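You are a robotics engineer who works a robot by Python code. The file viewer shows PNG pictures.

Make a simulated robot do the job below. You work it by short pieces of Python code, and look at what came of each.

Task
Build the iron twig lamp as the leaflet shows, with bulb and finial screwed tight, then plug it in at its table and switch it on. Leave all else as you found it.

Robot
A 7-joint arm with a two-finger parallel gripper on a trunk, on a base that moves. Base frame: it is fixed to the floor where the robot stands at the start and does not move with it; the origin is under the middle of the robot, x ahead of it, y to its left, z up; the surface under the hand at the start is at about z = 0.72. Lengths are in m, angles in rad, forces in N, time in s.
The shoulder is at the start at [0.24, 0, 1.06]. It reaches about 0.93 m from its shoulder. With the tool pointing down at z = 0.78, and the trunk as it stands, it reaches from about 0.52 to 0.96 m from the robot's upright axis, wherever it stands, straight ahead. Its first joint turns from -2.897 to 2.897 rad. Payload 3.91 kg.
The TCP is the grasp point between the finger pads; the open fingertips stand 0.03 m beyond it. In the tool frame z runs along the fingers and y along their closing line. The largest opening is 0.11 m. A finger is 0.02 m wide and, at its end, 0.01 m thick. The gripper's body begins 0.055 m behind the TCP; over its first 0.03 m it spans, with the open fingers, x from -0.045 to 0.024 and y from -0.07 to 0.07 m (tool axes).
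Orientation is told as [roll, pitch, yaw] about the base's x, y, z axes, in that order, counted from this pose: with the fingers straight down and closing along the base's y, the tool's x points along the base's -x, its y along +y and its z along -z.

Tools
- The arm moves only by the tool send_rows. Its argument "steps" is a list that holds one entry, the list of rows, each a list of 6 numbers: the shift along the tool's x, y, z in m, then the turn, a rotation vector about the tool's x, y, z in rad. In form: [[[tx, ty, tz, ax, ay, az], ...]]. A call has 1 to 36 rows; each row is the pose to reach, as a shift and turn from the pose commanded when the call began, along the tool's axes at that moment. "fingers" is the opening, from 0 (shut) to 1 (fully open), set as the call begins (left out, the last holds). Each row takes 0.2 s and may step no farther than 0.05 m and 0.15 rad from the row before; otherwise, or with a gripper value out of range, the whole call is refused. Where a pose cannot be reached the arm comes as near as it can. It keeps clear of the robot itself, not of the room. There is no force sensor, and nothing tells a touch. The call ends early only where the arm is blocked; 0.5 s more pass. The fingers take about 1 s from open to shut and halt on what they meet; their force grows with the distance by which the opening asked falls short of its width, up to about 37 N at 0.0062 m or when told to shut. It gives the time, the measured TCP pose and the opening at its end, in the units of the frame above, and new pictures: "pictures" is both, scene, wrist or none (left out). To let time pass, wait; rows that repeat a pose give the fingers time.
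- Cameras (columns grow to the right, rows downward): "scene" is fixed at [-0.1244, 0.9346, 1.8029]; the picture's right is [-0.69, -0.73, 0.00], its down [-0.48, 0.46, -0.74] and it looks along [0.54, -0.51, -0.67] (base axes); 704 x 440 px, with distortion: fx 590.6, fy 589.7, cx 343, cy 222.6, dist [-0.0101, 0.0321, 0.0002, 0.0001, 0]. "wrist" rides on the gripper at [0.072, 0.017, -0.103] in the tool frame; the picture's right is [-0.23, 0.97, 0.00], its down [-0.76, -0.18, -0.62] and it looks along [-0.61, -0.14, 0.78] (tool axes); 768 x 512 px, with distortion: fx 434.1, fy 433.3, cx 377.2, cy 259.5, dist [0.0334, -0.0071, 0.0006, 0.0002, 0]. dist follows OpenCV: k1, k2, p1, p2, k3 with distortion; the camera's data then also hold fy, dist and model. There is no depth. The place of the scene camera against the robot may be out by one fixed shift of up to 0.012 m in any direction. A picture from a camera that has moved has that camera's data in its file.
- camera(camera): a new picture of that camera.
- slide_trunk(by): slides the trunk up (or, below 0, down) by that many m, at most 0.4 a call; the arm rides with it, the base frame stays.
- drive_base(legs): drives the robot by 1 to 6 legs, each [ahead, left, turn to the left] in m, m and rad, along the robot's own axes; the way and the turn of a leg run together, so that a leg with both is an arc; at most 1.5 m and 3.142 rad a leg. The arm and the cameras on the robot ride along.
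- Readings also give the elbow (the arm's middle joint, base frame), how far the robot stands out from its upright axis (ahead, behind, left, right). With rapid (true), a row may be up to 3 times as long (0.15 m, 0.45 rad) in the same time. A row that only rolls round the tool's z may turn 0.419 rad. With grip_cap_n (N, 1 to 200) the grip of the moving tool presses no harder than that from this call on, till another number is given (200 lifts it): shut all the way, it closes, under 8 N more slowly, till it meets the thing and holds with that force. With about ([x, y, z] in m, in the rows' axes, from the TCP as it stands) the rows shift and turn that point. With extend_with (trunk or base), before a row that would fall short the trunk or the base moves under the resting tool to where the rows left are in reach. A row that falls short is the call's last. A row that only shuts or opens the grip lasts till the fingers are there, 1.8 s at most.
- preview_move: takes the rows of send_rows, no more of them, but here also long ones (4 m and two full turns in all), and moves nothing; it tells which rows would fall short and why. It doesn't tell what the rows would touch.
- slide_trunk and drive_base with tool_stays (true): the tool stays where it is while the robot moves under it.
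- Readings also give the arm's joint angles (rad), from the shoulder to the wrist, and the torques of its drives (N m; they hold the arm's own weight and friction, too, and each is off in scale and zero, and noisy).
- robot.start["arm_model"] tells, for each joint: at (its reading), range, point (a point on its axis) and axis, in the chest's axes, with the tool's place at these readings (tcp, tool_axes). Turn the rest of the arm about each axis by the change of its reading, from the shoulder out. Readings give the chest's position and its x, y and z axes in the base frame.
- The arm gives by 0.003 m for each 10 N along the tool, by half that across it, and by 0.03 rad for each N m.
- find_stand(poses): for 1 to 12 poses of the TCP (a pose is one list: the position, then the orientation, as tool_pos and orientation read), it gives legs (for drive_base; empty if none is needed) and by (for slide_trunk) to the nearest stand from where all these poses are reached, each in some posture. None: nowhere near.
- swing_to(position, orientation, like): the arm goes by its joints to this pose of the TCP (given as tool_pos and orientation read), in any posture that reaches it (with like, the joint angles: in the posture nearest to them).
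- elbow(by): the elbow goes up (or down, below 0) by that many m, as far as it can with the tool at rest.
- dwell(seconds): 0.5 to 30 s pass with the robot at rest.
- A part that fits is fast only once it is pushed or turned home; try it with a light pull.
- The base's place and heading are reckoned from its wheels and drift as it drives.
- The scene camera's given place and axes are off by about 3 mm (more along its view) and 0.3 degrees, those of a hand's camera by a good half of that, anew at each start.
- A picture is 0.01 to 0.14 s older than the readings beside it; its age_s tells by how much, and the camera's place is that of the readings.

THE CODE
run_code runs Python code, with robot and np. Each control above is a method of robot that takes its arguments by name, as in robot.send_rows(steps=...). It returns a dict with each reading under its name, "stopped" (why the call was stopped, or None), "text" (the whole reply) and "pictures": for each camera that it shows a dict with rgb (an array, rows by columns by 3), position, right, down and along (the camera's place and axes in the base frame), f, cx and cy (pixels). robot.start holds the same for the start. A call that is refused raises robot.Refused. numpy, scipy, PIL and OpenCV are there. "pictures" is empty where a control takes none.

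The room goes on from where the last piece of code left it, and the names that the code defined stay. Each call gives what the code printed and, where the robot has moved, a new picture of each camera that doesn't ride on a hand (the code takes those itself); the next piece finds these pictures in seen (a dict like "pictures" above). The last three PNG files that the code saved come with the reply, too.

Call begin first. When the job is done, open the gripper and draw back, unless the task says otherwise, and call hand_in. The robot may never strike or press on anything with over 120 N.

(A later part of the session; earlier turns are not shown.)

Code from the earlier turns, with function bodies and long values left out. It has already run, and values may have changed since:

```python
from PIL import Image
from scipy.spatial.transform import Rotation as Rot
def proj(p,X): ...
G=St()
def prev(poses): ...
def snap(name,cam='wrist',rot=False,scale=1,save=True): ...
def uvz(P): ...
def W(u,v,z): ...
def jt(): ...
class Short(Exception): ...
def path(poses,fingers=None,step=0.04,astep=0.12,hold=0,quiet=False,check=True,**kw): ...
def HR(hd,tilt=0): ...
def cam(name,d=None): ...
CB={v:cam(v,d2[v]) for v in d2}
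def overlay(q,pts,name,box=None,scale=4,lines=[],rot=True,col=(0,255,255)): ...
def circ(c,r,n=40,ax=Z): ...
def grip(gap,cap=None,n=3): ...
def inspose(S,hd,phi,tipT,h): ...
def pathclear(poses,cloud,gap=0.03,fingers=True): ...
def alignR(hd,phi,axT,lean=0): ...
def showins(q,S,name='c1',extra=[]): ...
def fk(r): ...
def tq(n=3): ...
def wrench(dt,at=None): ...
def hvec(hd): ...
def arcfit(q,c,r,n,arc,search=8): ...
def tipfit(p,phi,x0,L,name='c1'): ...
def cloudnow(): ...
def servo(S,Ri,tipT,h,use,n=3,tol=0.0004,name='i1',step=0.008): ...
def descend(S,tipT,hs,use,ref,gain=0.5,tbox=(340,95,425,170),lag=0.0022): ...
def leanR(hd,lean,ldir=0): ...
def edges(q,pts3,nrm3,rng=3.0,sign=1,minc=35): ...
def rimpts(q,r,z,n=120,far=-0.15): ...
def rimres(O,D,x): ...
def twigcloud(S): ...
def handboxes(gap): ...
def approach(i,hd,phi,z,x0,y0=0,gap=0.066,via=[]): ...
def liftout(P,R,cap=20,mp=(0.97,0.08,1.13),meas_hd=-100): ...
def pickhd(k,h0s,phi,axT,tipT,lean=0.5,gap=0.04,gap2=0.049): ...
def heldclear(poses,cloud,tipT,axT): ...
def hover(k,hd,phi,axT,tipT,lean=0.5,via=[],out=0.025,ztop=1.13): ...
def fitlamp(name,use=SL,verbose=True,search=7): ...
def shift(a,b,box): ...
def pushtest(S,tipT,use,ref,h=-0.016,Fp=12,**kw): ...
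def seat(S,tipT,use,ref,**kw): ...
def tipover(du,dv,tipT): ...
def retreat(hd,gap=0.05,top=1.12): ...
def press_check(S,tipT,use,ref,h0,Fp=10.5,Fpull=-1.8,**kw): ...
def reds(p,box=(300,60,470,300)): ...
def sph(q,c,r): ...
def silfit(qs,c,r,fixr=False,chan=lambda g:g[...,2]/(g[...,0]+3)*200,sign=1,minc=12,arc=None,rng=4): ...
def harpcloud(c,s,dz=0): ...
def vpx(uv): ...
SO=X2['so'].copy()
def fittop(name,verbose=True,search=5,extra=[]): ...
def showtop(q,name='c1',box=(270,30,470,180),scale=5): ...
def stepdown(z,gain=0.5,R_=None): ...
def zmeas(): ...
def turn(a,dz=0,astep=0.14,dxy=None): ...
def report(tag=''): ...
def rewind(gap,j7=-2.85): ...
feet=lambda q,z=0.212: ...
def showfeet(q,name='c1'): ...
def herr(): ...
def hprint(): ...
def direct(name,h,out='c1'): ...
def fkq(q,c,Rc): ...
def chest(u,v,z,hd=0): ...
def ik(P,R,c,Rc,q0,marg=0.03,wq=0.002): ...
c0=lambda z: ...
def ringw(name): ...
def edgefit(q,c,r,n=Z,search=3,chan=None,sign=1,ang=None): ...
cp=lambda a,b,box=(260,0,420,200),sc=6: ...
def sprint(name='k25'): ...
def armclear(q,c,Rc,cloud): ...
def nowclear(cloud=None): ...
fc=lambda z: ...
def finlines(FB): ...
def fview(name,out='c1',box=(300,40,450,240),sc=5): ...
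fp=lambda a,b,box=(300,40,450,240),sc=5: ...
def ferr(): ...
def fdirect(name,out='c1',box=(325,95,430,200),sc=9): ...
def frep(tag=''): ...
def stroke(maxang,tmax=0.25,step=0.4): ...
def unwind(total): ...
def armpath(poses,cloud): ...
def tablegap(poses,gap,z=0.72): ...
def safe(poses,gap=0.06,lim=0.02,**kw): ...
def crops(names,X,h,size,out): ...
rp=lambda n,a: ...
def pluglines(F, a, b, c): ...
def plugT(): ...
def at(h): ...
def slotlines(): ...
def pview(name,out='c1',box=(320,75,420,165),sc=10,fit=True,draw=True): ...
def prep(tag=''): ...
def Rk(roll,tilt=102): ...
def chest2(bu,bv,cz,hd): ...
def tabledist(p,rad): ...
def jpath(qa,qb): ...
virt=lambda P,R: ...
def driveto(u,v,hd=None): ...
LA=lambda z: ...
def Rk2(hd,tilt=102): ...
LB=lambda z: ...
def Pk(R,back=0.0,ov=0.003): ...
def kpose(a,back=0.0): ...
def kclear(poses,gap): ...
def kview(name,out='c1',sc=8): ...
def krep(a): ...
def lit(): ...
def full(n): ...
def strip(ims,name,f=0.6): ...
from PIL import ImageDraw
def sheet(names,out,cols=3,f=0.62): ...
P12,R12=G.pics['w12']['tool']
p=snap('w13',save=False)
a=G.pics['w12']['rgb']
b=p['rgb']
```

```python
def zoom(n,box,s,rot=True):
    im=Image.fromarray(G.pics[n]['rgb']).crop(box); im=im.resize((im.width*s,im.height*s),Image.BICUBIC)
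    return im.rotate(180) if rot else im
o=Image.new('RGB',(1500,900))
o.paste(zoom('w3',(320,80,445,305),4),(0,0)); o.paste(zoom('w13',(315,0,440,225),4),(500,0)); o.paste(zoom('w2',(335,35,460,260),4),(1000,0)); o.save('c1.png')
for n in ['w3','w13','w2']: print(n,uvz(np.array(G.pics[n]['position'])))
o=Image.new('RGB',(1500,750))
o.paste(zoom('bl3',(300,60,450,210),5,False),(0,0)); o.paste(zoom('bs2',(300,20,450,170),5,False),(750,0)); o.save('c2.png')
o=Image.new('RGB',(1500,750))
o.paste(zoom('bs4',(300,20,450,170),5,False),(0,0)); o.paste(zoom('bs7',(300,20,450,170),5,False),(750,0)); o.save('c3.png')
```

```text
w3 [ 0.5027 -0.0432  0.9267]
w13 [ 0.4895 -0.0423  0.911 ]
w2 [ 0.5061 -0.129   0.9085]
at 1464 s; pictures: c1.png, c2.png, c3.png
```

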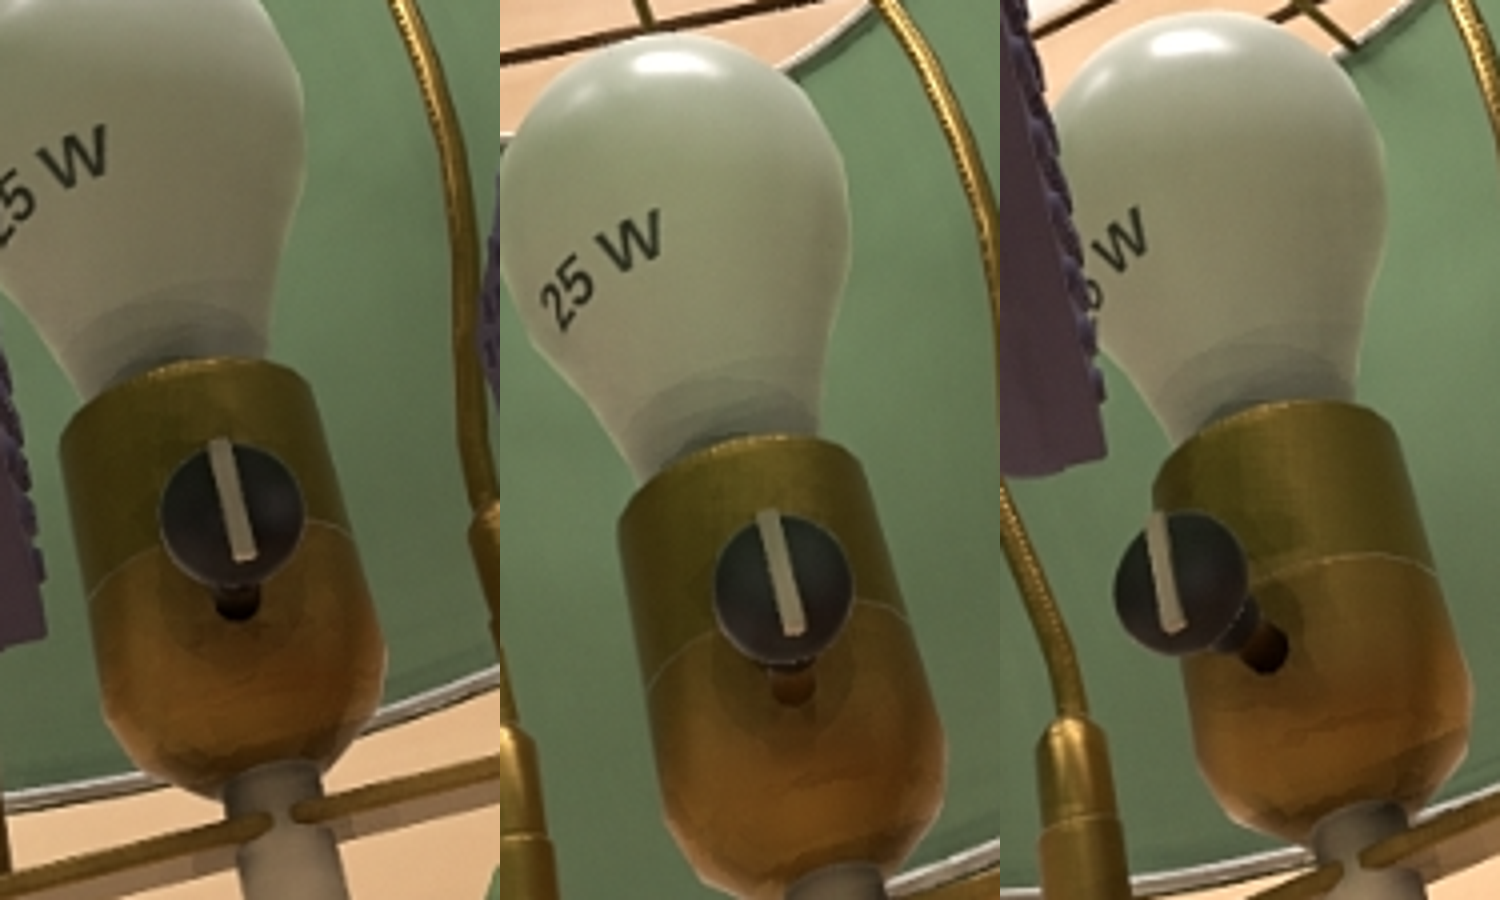

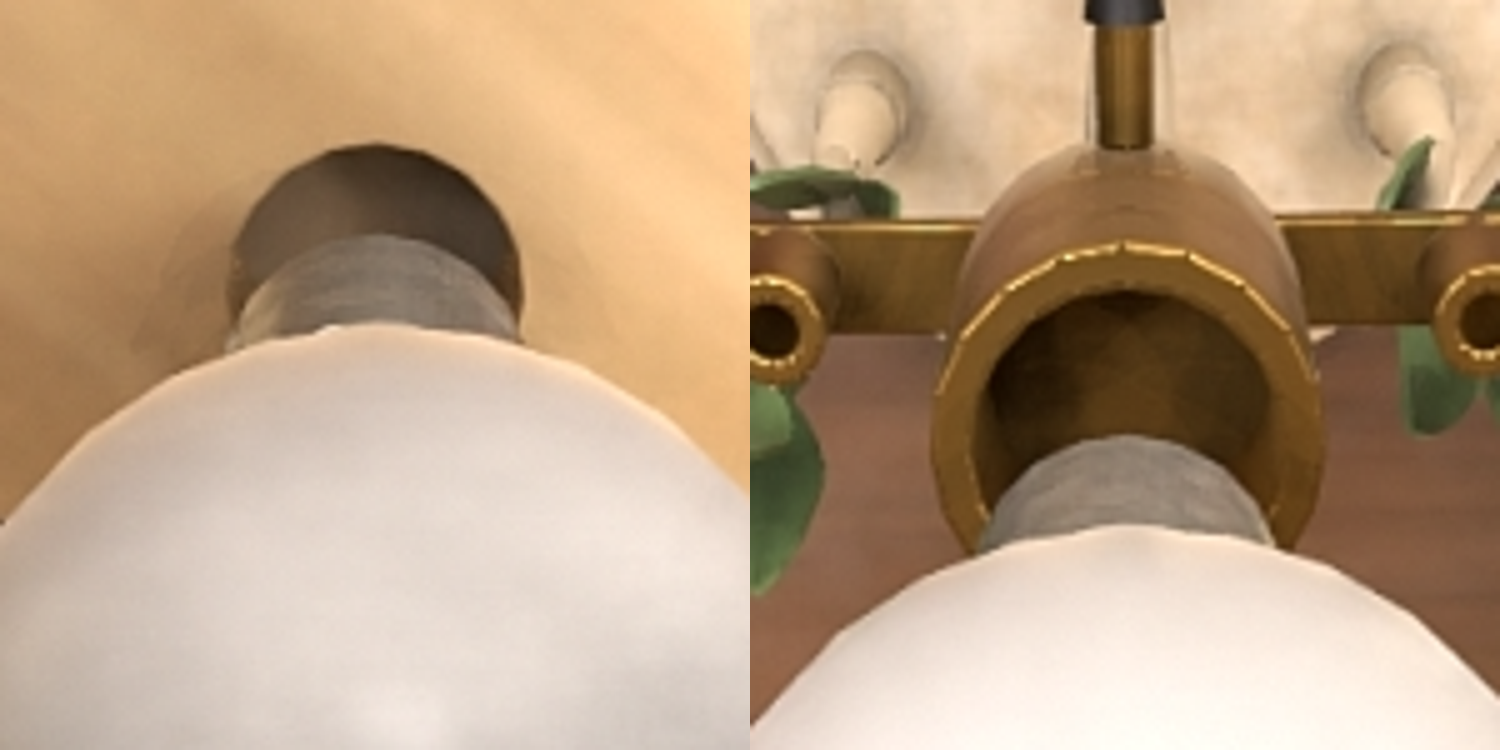

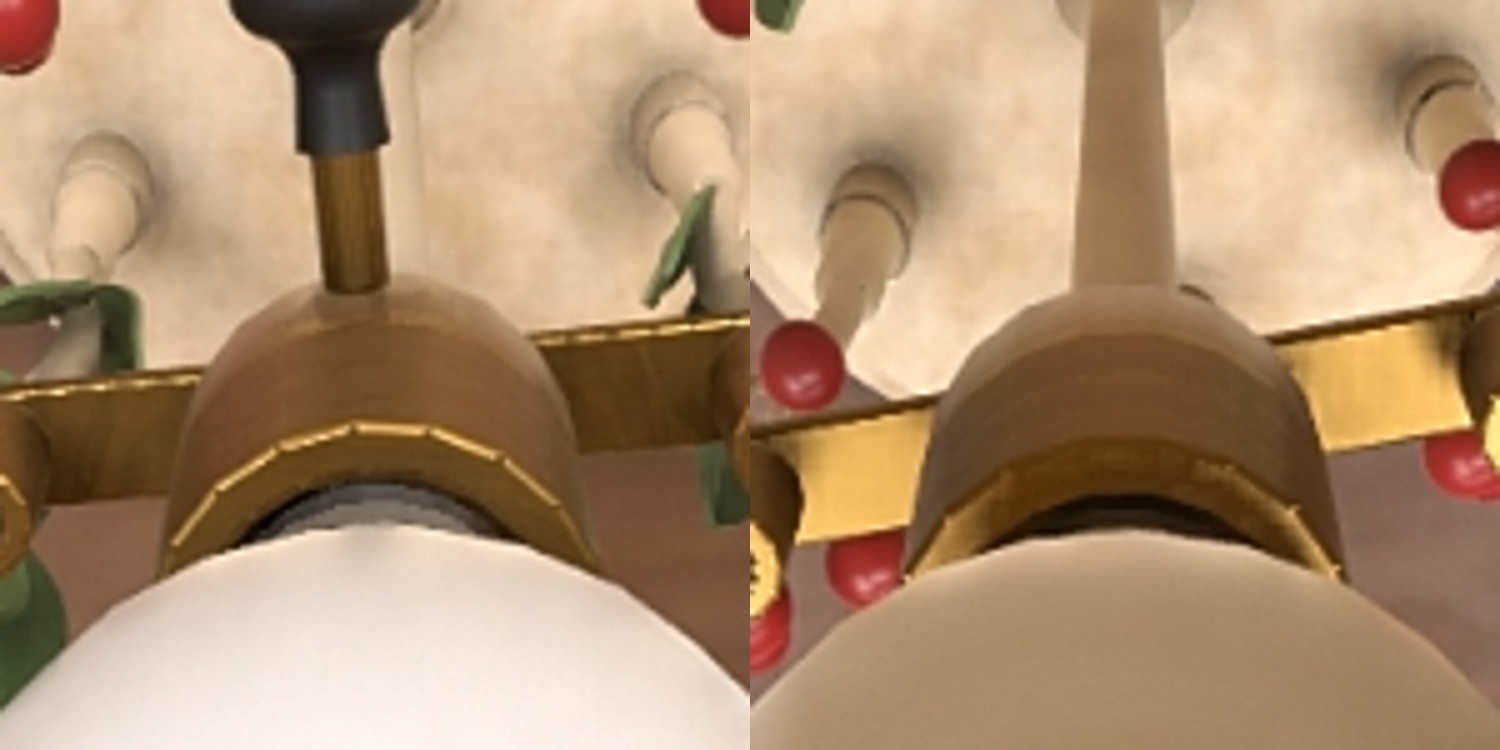

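```python
import types, linecache
for k,v in list(globals().items()):
    if isinstance(v,np.ndarray) and v.size<=3: print(k,v.round(4), (uvz(v).round(4) if v.size==3 else ''))
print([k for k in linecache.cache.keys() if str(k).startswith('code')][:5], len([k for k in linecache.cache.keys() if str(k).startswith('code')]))
for n in ['bl1','bl2','bl3','bs2','bs3','bs4','bs5','bs6','bs7']: 
    P,R=G.pics[n]['tool']; print(n,uvz(P).round(4))
```

```text
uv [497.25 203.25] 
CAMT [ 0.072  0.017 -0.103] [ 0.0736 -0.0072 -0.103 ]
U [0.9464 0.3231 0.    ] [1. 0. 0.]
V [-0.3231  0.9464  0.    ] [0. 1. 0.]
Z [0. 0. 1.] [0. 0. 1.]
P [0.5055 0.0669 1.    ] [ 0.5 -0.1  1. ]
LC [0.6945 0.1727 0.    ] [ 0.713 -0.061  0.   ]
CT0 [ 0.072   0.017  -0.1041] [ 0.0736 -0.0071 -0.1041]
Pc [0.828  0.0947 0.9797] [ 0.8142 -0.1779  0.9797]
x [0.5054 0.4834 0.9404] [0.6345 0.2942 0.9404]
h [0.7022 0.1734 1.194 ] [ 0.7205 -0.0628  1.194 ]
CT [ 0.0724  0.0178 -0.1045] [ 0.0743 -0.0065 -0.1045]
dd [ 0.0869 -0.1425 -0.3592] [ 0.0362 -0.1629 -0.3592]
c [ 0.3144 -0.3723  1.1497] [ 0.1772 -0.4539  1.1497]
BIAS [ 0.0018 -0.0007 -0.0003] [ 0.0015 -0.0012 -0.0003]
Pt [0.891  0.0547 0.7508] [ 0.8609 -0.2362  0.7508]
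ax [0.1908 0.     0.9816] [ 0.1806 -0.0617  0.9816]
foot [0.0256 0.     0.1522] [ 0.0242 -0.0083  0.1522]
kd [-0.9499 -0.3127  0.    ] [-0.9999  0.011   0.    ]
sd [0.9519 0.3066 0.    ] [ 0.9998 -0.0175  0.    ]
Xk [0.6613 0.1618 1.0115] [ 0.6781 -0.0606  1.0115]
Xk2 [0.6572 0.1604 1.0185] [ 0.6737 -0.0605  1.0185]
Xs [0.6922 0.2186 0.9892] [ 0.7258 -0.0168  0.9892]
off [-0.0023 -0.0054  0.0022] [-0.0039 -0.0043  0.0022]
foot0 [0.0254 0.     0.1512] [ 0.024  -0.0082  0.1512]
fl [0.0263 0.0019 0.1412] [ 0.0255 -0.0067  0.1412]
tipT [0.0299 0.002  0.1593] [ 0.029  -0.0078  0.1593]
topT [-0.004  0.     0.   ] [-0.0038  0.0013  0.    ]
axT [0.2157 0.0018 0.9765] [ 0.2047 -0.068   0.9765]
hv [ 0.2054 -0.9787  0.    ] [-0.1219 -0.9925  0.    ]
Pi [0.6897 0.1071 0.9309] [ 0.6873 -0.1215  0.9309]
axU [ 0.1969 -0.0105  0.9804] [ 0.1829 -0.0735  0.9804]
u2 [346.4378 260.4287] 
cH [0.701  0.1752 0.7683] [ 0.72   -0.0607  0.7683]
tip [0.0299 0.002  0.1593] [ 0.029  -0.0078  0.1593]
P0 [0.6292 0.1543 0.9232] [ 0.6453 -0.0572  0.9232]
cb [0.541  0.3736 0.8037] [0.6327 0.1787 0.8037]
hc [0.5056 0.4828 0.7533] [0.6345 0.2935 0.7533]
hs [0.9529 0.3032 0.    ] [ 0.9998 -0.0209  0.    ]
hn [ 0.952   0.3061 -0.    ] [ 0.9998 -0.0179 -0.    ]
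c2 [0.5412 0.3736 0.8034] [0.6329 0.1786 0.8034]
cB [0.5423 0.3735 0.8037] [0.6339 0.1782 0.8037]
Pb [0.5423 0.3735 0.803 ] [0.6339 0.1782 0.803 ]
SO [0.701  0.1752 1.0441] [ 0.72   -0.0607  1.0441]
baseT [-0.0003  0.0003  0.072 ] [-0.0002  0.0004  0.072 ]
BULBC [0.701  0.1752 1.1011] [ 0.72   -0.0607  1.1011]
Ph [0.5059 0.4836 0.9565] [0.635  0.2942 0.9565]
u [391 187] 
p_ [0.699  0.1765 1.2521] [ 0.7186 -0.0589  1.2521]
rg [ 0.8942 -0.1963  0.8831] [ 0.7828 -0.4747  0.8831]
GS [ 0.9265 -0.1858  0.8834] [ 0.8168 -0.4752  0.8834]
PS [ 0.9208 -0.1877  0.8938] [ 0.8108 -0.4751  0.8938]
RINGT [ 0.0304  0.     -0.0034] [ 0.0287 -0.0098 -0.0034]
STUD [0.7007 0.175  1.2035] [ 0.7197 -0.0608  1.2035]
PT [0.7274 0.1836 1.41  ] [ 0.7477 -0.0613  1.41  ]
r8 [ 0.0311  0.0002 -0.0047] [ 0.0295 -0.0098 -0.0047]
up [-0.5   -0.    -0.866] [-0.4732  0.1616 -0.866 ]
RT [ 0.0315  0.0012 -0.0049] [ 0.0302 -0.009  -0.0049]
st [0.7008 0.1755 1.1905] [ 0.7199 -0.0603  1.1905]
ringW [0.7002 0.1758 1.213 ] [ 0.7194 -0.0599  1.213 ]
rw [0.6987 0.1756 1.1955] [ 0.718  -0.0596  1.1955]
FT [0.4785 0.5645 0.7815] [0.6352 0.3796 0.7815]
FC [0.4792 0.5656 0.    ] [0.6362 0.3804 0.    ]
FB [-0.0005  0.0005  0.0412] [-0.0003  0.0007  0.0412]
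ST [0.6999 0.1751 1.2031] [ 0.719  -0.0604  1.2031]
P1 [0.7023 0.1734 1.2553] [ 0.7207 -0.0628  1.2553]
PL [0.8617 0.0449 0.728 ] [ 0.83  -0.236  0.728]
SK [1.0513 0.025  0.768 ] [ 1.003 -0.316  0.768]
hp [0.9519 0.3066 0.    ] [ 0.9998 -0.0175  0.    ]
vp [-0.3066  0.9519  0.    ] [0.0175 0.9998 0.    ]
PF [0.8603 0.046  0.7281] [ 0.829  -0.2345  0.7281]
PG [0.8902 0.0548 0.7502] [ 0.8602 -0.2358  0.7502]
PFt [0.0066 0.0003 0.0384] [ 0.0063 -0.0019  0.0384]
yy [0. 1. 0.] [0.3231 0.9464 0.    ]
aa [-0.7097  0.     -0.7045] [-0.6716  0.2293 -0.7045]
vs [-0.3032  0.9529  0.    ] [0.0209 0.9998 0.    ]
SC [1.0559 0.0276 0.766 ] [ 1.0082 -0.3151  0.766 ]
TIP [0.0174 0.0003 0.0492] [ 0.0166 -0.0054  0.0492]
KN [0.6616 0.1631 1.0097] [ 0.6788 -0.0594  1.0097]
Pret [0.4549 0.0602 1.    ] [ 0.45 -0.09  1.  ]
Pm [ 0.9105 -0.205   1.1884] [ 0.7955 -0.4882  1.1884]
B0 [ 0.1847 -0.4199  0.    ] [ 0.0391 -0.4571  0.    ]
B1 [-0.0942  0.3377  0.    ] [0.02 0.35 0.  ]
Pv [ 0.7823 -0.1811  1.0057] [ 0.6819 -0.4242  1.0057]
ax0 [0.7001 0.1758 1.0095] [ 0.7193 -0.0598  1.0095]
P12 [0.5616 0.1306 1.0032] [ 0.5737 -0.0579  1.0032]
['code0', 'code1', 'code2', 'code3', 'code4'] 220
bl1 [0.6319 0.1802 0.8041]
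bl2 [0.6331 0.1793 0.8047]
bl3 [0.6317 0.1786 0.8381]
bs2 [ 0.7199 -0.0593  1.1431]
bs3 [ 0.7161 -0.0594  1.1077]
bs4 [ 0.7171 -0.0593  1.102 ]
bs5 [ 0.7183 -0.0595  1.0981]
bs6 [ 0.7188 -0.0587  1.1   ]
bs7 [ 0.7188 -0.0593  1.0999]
at 1464 s; pictures: none, as the robot has not moved
```

```python
src={int(k[4:]):''.join(v[2]) for k,v in linecache.cache.items() if str(k).startswith('code') and k[4:].isdigit()}
ids=[i for i in src if "'p1" in src[i] and i>150 and i<210]
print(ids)
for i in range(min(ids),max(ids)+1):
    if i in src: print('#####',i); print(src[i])
o=Image.new('RGB',(1500,750))
o.paste(zoom('p18',(280,90,467,277),4),(0,0)); o.paste(zoom('p19',(470,0,620,150),5),(750,0)); o.save('c1.png')
o=Image.new('RGB',(1500,750))
o.paste(zoom('p4',(305,90,455,240),5),(0,0)); o.paste(zoom('p10',(300,95,450,245),5),(750,0)); o.save('c2.png')
```

```text
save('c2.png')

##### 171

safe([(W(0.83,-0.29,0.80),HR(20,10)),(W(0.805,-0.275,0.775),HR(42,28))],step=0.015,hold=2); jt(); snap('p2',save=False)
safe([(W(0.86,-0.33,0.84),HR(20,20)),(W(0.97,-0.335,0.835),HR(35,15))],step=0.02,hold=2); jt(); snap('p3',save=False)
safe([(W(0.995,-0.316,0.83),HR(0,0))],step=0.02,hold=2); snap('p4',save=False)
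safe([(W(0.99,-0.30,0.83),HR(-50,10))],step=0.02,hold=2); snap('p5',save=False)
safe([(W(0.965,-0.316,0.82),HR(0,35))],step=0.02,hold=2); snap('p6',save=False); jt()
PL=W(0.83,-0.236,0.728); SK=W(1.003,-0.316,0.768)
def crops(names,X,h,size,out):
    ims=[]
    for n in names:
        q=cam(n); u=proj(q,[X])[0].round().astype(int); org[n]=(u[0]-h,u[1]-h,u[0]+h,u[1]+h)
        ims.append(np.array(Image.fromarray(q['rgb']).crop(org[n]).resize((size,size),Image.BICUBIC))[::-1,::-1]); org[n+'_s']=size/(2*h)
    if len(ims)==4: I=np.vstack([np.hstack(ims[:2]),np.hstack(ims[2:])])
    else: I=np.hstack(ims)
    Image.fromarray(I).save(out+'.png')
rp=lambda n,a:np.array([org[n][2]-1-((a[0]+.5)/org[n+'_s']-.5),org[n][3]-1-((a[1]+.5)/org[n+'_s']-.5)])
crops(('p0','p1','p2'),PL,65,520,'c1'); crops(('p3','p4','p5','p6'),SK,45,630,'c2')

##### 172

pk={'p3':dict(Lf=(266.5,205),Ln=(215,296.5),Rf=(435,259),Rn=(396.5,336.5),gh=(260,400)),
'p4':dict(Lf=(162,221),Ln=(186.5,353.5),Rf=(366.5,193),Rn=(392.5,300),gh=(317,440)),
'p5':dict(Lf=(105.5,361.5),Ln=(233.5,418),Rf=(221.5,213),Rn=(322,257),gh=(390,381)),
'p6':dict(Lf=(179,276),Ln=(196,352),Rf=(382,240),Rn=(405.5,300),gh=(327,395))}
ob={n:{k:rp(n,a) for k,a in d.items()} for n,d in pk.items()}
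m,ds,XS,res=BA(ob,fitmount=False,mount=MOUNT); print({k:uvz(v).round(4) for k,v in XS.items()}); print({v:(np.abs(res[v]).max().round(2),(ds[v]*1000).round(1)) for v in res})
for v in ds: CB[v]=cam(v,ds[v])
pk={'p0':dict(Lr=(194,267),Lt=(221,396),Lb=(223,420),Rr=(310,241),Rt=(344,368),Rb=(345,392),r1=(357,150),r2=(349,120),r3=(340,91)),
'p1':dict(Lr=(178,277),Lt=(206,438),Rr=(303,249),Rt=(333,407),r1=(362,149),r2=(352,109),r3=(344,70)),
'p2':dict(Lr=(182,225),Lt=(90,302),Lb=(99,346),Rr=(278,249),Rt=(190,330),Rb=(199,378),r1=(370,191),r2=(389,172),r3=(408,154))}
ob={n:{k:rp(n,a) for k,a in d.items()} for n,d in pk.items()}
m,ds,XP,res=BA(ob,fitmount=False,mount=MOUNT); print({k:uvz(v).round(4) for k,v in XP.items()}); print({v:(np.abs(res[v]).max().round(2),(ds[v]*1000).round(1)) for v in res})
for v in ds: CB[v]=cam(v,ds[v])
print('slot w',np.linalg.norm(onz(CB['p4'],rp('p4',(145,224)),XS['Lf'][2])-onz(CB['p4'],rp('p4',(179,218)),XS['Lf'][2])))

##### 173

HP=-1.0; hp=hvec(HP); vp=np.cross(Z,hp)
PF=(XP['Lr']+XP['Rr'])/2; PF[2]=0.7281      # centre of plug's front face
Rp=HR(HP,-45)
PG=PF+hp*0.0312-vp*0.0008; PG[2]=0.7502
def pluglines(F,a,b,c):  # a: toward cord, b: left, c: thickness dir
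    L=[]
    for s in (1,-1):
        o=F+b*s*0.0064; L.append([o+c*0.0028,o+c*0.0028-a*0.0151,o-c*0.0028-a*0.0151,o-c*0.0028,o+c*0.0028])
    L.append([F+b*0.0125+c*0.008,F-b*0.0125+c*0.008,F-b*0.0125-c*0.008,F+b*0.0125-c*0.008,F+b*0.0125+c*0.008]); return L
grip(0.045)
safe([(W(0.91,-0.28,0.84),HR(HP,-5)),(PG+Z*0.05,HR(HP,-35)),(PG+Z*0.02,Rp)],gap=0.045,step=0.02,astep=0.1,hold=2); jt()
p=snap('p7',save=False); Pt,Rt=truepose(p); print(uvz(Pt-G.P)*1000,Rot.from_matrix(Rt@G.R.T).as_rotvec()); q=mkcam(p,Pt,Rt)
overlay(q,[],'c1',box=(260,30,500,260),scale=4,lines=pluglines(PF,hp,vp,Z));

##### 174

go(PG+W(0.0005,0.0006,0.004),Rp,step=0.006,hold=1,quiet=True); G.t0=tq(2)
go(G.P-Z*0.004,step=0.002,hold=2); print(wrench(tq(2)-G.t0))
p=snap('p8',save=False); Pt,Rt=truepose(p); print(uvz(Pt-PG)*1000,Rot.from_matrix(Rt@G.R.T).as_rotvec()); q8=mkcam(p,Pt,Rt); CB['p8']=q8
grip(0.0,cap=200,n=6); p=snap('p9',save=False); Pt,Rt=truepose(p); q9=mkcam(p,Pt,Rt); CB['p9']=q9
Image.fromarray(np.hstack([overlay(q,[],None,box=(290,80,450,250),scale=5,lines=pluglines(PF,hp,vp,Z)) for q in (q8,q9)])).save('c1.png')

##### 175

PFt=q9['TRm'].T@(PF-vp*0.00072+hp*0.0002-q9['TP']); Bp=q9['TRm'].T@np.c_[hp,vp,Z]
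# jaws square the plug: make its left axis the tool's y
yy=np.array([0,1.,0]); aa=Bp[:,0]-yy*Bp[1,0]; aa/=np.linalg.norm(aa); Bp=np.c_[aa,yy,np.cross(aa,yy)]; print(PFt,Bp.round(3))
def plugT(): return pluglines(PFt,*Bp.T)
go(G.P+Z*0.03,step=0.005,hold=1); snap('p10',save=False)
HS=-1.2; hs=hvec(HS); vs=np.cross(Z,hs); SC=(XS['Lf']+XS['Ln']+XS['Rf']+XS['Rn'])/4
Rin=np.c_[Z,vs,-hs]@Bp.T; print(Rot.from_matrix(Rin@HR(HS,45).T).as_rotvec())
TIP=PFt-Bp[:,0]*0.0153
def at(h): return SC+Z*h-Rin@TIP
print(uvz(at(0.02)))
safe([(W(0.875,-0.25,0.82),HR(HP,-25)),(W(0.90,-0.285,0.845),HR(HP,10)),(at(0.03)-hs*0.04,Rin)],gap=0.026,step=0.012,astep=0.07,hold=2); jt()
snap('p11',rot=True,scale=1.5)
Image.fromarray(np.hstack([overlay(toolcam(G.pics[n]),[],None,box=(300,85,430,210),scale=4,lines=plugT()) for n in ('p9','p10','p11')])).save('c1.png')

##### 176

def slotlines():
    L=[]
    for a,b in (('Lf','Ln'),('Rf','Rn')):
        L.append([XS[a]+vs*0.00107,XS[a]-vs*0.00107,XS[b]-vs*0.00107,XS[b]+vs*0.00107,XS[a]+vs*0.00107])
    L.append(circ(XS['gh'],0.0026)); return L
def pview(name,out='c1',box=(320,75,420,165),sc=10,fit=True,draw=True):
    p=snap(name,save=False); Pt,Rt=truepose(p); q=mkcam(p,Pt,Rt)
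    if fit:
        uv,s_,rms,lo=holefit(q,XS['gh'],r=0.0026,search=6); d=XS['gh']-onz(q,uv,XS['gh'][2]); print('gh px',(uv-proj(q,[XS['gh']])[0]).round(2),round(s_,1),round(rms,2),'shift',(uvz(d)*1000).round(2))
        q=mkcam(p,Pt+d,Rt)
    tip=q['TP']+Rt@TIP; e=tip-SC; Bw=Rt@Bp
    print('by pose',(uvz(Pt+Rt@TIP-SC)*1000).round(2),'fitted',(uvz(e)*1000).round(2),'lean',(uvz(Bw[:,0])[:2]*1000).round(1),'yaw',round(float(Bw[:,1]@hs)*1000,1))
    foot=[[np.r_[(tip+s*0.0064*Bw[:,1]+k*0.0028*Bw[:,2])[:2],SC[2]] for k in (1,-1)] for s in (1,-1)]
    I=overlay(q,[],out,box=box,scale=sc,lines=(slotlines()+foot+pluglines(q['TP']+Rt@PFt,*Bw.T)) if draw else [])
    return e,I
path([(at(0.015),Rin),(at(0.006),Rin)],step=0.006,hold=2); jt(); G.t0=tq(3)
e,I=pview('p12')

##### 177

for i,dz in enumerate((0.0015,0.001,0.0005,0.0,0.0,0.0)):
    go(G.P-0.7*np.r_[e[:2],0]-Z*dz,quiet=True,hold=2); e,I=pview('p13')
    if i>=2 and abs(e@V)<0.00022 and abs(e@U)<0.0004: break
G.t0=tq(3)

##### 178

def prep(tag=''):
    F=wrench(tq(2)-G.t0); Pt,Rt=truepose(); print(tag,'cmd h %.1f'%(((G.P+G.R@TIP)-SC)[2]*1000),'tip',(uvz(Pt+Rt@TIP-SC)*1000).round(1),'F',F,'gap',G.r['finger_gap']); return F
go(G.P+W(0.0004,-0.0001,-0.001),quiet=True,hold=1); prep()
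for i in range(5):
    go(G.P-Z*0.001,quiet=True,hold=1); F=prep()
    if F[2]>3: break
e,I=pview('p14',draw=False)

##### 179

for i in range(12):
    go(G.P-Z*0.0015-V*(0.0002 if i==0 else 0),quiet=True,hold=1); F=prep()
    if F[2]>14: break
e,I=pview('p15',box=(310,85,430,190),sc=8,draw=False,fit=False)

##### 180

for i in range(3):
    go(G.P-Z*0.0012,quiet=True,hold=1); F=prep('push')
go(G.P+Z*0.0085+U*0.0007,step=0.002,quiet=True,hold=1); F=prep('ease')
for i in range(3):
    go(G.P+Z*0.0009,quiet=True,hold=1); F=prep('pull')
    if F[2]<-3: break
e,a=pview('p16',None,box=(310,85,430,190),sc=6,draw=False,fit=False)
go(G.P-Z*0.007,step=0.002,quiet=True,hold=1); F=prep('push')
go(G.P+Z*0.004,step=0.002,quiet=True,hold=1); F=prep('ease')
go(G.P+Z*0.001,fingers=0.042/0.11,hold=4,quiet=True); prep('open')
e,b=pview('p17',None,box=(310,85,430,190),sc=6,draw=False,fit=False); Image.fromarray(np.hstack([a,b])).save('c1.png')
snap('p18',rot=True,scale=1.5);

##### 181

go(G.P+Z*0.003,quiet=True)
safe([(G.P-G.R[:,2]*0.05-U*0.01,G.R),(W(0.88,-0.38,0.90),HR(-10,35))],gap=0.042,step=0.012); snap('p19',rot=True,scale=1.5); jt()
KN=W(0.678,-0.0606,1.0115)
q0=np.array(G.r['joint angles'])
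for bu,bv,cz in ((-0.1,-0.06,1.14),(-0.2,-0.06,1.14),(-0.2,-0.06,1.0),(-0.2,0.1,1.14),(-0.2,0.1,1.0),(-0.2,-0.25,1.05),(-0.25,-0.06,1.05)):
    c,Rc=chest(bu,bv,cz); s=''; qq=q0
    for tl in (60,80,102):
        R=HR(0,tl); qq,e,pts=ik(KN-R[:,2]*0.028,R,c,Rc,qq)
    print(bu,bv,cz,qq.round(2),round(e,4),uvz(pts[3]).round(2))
at 1464 s; pictures: c1.png, c2.png
```

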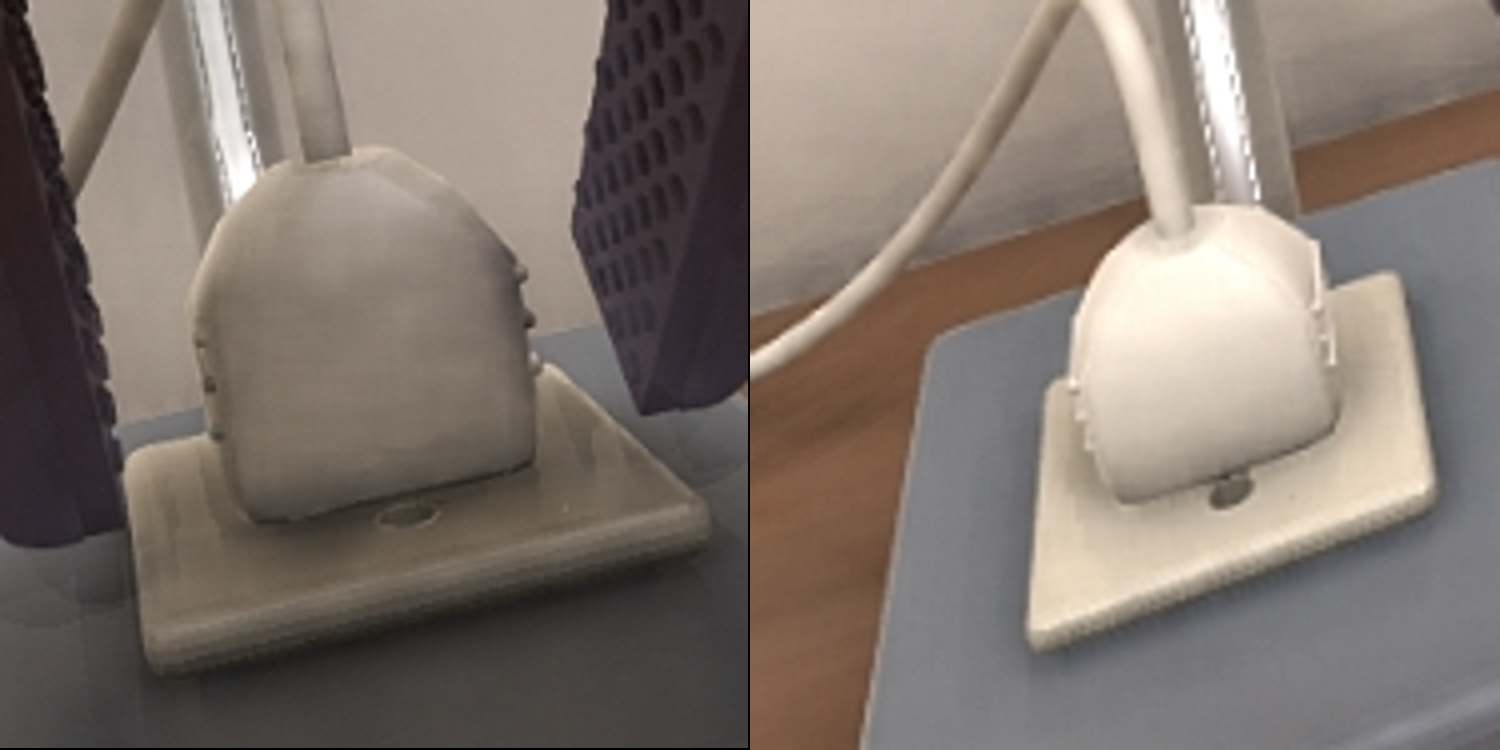

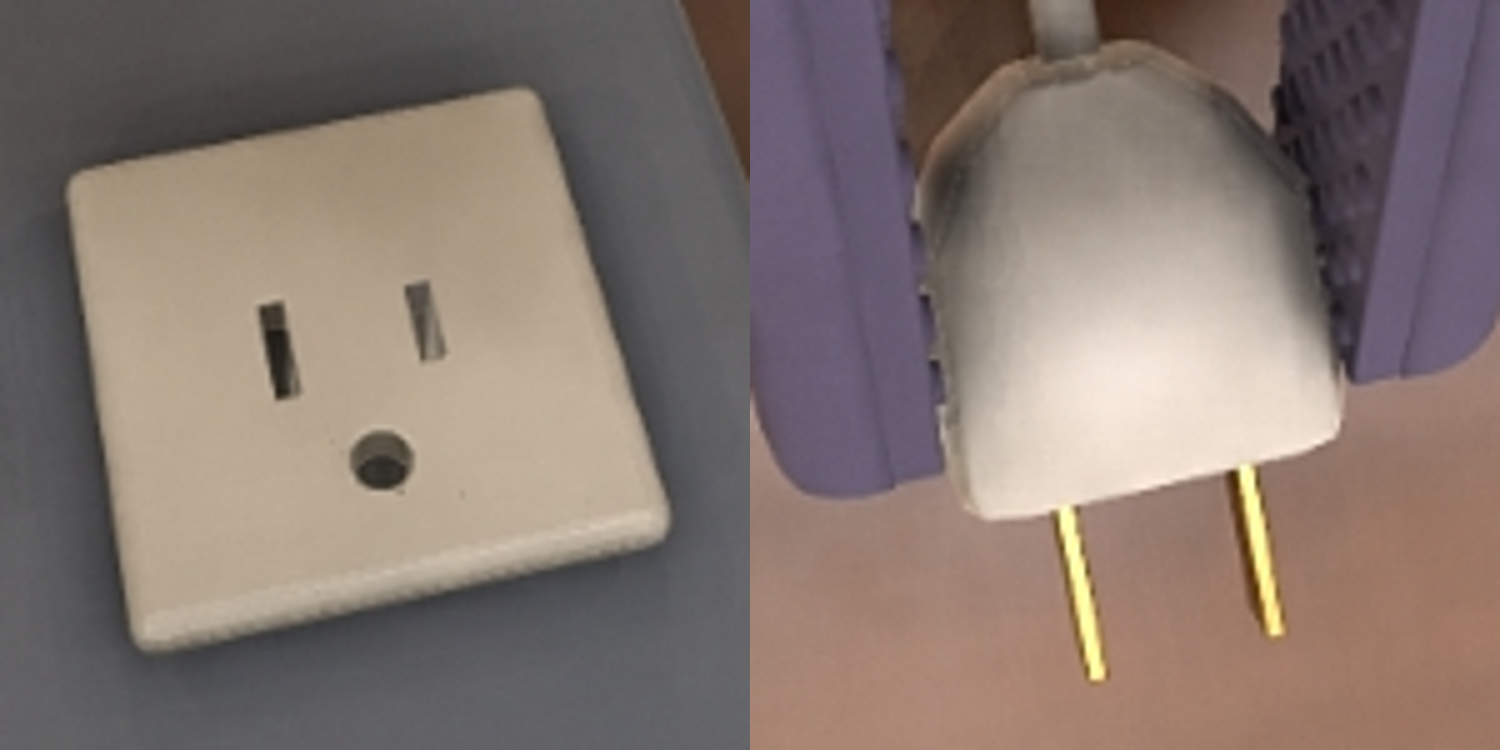

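```python
QK=np.array(G.r['joint angles']); print(QK, G.r['robot x, y, heading'])
grip(0.11)
path([(Pk(Rk(0),0.135),Rk(0))],hold=1); jt(); QK2=np.array(G.r['joint angles'])
for hd,tl in ((0,70),(-30,70),(-60,70),(-90,70),(20,70)):
    print(hd,tl,prev([(W(0.45,-0.15,1.0),HR(hd,tl))]))
```

```text
[ 1.438  1.255 -1.445  2.459  0.295 -0.262  1.101] [-0.0972, 0.3419, -0.408]
gap asked 0.11 got 0.1099 None
t=1466.0 pos [0.5058 0.1101 1.0038] ori [-3.141 -1.362 -2.814] gap 0.1099 err mm [-3.  -0.8 -0.3] aerr [-0.     0.001 -0.001] stop None
q [ 1.669  1.309 -1.478  2.548  0.358 -0.131  1.11 ] elbow uvz [-0.0354 -0.0684  0.8703] roll room [3.142, -4.189]
every row is in reach
0 70 {'stopped': None, 'text': 'every row is in reach', 'every row is in reach': '', 'pictures': {}}
would fall short: row 1 (row 1: joint 4 at its end (1 is at the shoulder); short by 0.093 m and 0.628 rad; another posture of the arm reaches the last pose; with extend_with the robot looks for a place from which the rows are in reach)
-30 70 {'stopped': None, 'text': 'would fall short: row 1 (row 1: joint 4 at its end (1 is at the shoulder); short by 0.093 m and 0.628 rad; another posture of the arm reaches the last pose; with extend_with the robot looks for a place from which the rows are in reach)', 'would fall short': 'row 1 (row 1: joint 4 at its end (1 is at the shoulder); short by 0.093 m and 0.628 rad; another posture of the arm reaches the last pose; with extend_with the robot looks for a place from which the rows are in reach)', 'pictures': {}}
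would fall short: row 1 (row 1: joint 4 at its end (1 is at the shoulder); short by 0.108 m and 1.134 rad; the last pose is in reach with the trunk moved by -0.05 m; with extend_with the robot looks for a place from which the rows are in reach)
-60 70 {'stopped': None, 'text': 'would fall short: row 1 (row 1: joint 4 at its end (1 is at the shoulder); short by 0.108 m and 1.134 rad; the last pose is in reach with the trunk moved by -0.05 m; with extend_with the robot looks for a place from which the rows are in reach)', 'would fall short': 'row 1 (row 1: joint 4 at its end (1 is at the shoulder); short by 0.108 m and 1.134 rad; the last pose is in reach with the trunk moved by -0.05 m; with extend_with the robot looks for a place from which the rows are in reach)', 'pictures': {}}
would fall short: row 1 (row 1: joint 4 at its end (1 is at the shoulder); short by 0.108 m and 1.606 rad; another posture of the arm reaches the last pose; with extend_with the robot looks for a place from which the rows are in reach)
-90 70 {'stopped': None, 'text': 'would fall short: row 1 (row 1: joint 4 at its end (1 is at the shoulder); short by 0.108 m and 1.606 rad; another posture of the arm reaches the last pose; with extend_with the robot looks for a place from which the rows are in reach)', 'would fall short': 'row 1 (row 1: joint 4 at its end (1 is at the shoulder); short by 0.108 m and 1.606 rad; another posture of the arm reaches the last pose; with extend_with the robot looks for a place from which the rows are in reach)', 'pictures': {}}
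every row is in reach
20 70 {'stopped': None, 'text': 'every row is in reach', 'every row is in reach': '', 'pictures': {}}
at 1466 s; pictures: scene
```

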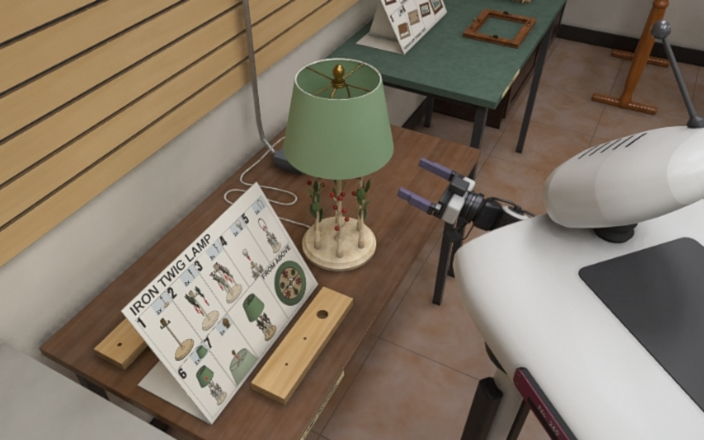

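```python
WR=G.P-G.R[:,2]*0.33; print(uvz(WR)); PRET,RRET=G.P.copy(),G.R.copy()
def wp(hd,tl,d=None): R=HR(hd,tl); return (WR+R[:,2]*0.33+(0 if d is None else d),R)
names=[]
for hd,tl in ((0,90),(25,90),(25,55),(-5,55),(-35,55),(-35,90)):
    try:
        safe([wp(hd,tl)],gap=0.11,hold=1,quiet=True); n='pan_%d_%d'%(hd,tl); snap(n,save=False); names.append(n); jt()
    except Short as e: print(hd,tl,e); break
def rsheet(names,out,cols=2,f=1.0,h0=400):
    w,h=int(768*f),int(h0*f); rows=(len(names)+cols-1)//cols
    o=Image.new('RGB',(w*cols,h*rows))
    for i,n in enumerate(names):
        im=Image.fromarray(G.pics[n]['rgb'][:h0]).rotate(180).resize((w,h),Image.LANCZOS); ImageDraw.Draw(im).text((4,4),n,fill=(255,0,0))
        o.paste(im,((i%cols)*w,(i//cols)*h))
    o.save(out+'.png')
rsheet(names,'c1')
```

```text
[ 0.1946 -0.0594  0.9355]
hand 0.061->0.095 arm 0.224->0.226 table [0.1915 0.2395 0.2055 0.2055 0.1105 0.1455]
q [ 1.679  1.45  -1.625  2.539  0.375 -0.14   1.08 ] elbow uvz [-0.0463 -0.0677  0.9141] roll room [3.142, -3.665]
hand 0.083->0.109 arm 0.220->0.220 table [0.1915 0.2395 0.2055 0.2055 0.1105 0.1455]
25 90 preview: would fall short: row 1, 2, 3, 4, 5 (row 1: joint 4 at its end (1 is at the shoulder); short by 0.014 m and 0.035 rad; the last pose is in reach with the trunk moved by 0.15 m; with extend_with the robot looks for a place from which the rows are in reach)
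at 1467 s; pictures: scene, c1.png
```

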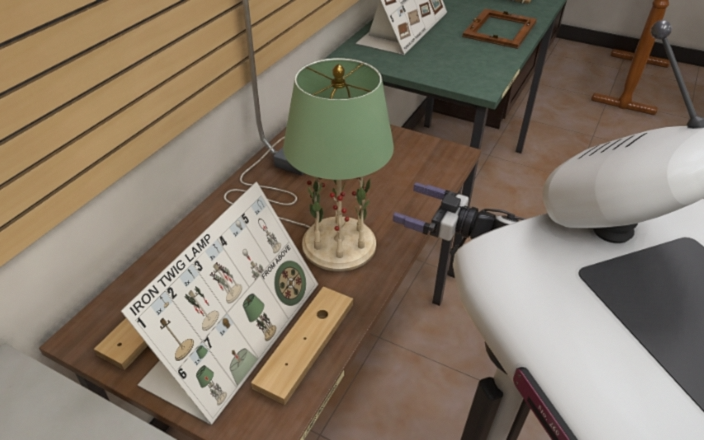

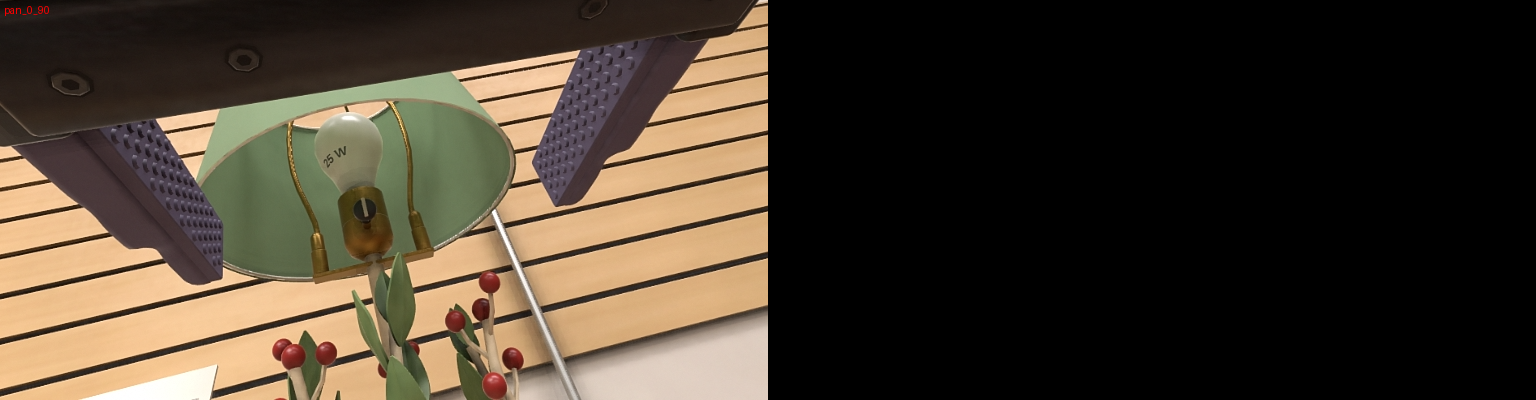

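```python
names=[]
D=W(-0.02,-0.2,0.05)
for hd,tl in ((0,90),(30,90),(30,50),(0,50),(-35,50),(-35,90)):
    try:
        safe([wp(hd,tl,D)],gap=0.11,hold=1,quiet=True); n='pan_%d_%d'%(hd,tl); snap(n,save=False); names.append(n); jt()
    except Short as e: print(hd,tl,e); break
if names: rsheet(names,'c1')
```

```text
hand 0.081->0.107 arm 0.227->0.277 table [0.1939 0.2419 0.2079 0.2079 0.1129 0.1479]
q [ 1.593  1.772 -1.639  1.943  0.468  0.431  1.239] elbow uvz [-0.0173 -0.0862  1.0272] roll room [1.047, -5.585]
hand 0.096->0.096 arm 0.270->0.270 table [0.2415 0.2895 0.2555 0.2555 0.1605 0.1955]
q [ 1.719  1.834 -1.634  2.173  0.367  0.853  1.306] elbow uvz [-0.048  -0.0529  1.0493] roll room [0.349, -5.585]
hand 0.103->0.222 arm 0.280->0.317 table [0.0703 0.1084 0.0264 0.0264 0.0295 0.0704]
q [ 1.649  1.962 -1.967  2.124 -0.321  0.75   1.503] elbow uvz [-0.025  -0.0632  1.0795] roll room [0.0, -5.236]
hand 0.224->0.226 arm 0.321->0.322 table [0.0703 0.1084 0.0264 0.0264 0.0295 0.0704]
q [ 1.525  1.991 -2.039  1.958 -0.201  0.408  1.747] elbow uvz [ 0.0064 -0.0837  1.0893] roll room [0.0, -5.585]
hand 0.232->0.332 arm 0.331->0.360 table [0.0703 0.1084 0.0264 0.0264 0.0295 0.0704]
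q [ 1.459  1.998 -2.117  1.761 -0.808  0.133  2.731] elbow uvz [ 0.0308 -0.0958  1.0901] roll room [0.0, -6.109]
hand 0.283->0.283 arm 0.331->0.331 table [0.0778 0.1167 0.0361 0.0361 0.0346 0.0757]
q [ 1.538  1.677 -1.59   1.689 -0.801 -0.035  2.473] elbow uvz [-0.0043 -0.1027  0.9928] roll room [3.316, -1.745]
at 1478 s; pictures: scene, c1.png
```

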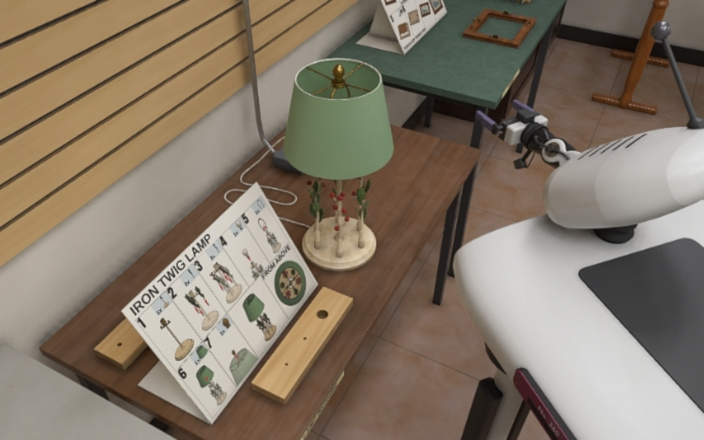

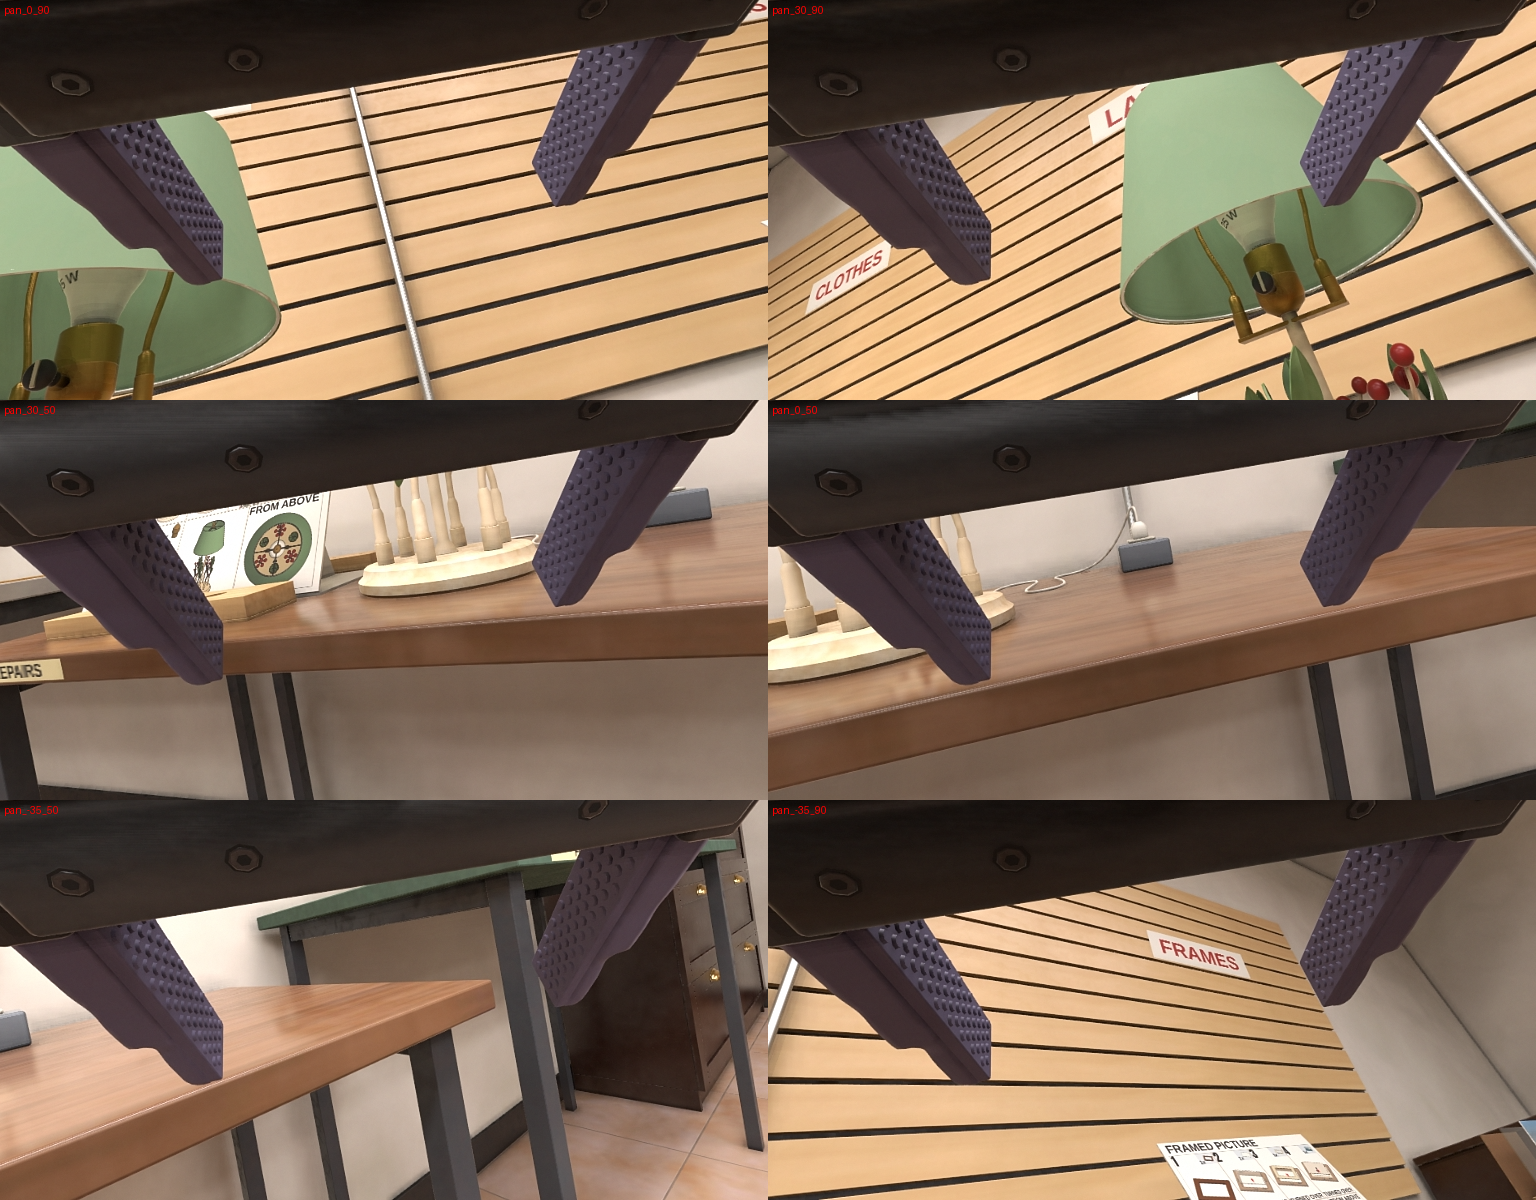

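```python
ims=[]
for n in ('a0','a4','a6','bs2'):
    q=CB[n] if n in CB else cam(n)
    u=proj(q,[SO])[0].round().astype(int); h=45
    L=[circ(SO,0.0185),circ(SO,0.0143)]
    I=overlay(q,[],None,box=(u[0]-h,u[1]-h,u[0]+h,u[1]+h),scale=7,lines=[])
    I=(255*(I/255.)**0.6).astype(np.uint8); ims.append(I); print(n,uvz(np.array(q['position'])-SO))
Image.fromarray(np.vstack([np.hstack(ims[:2]),np.hstack(ims[2:])])).save('c1.png')
zoom('pan_0_90',(590,0,768,140),7).save('c2.png')
```

```text
a0 [-0.1789  0.0162  0.2095]
a4 [0.0206 0.1729 0.1788]
a6 [ 0.1398 -0.0734  0.1777]
bs2 [-0.0757  0.0032  0.2046]
at 1478 s; pictures: c1.png, c2.png
```

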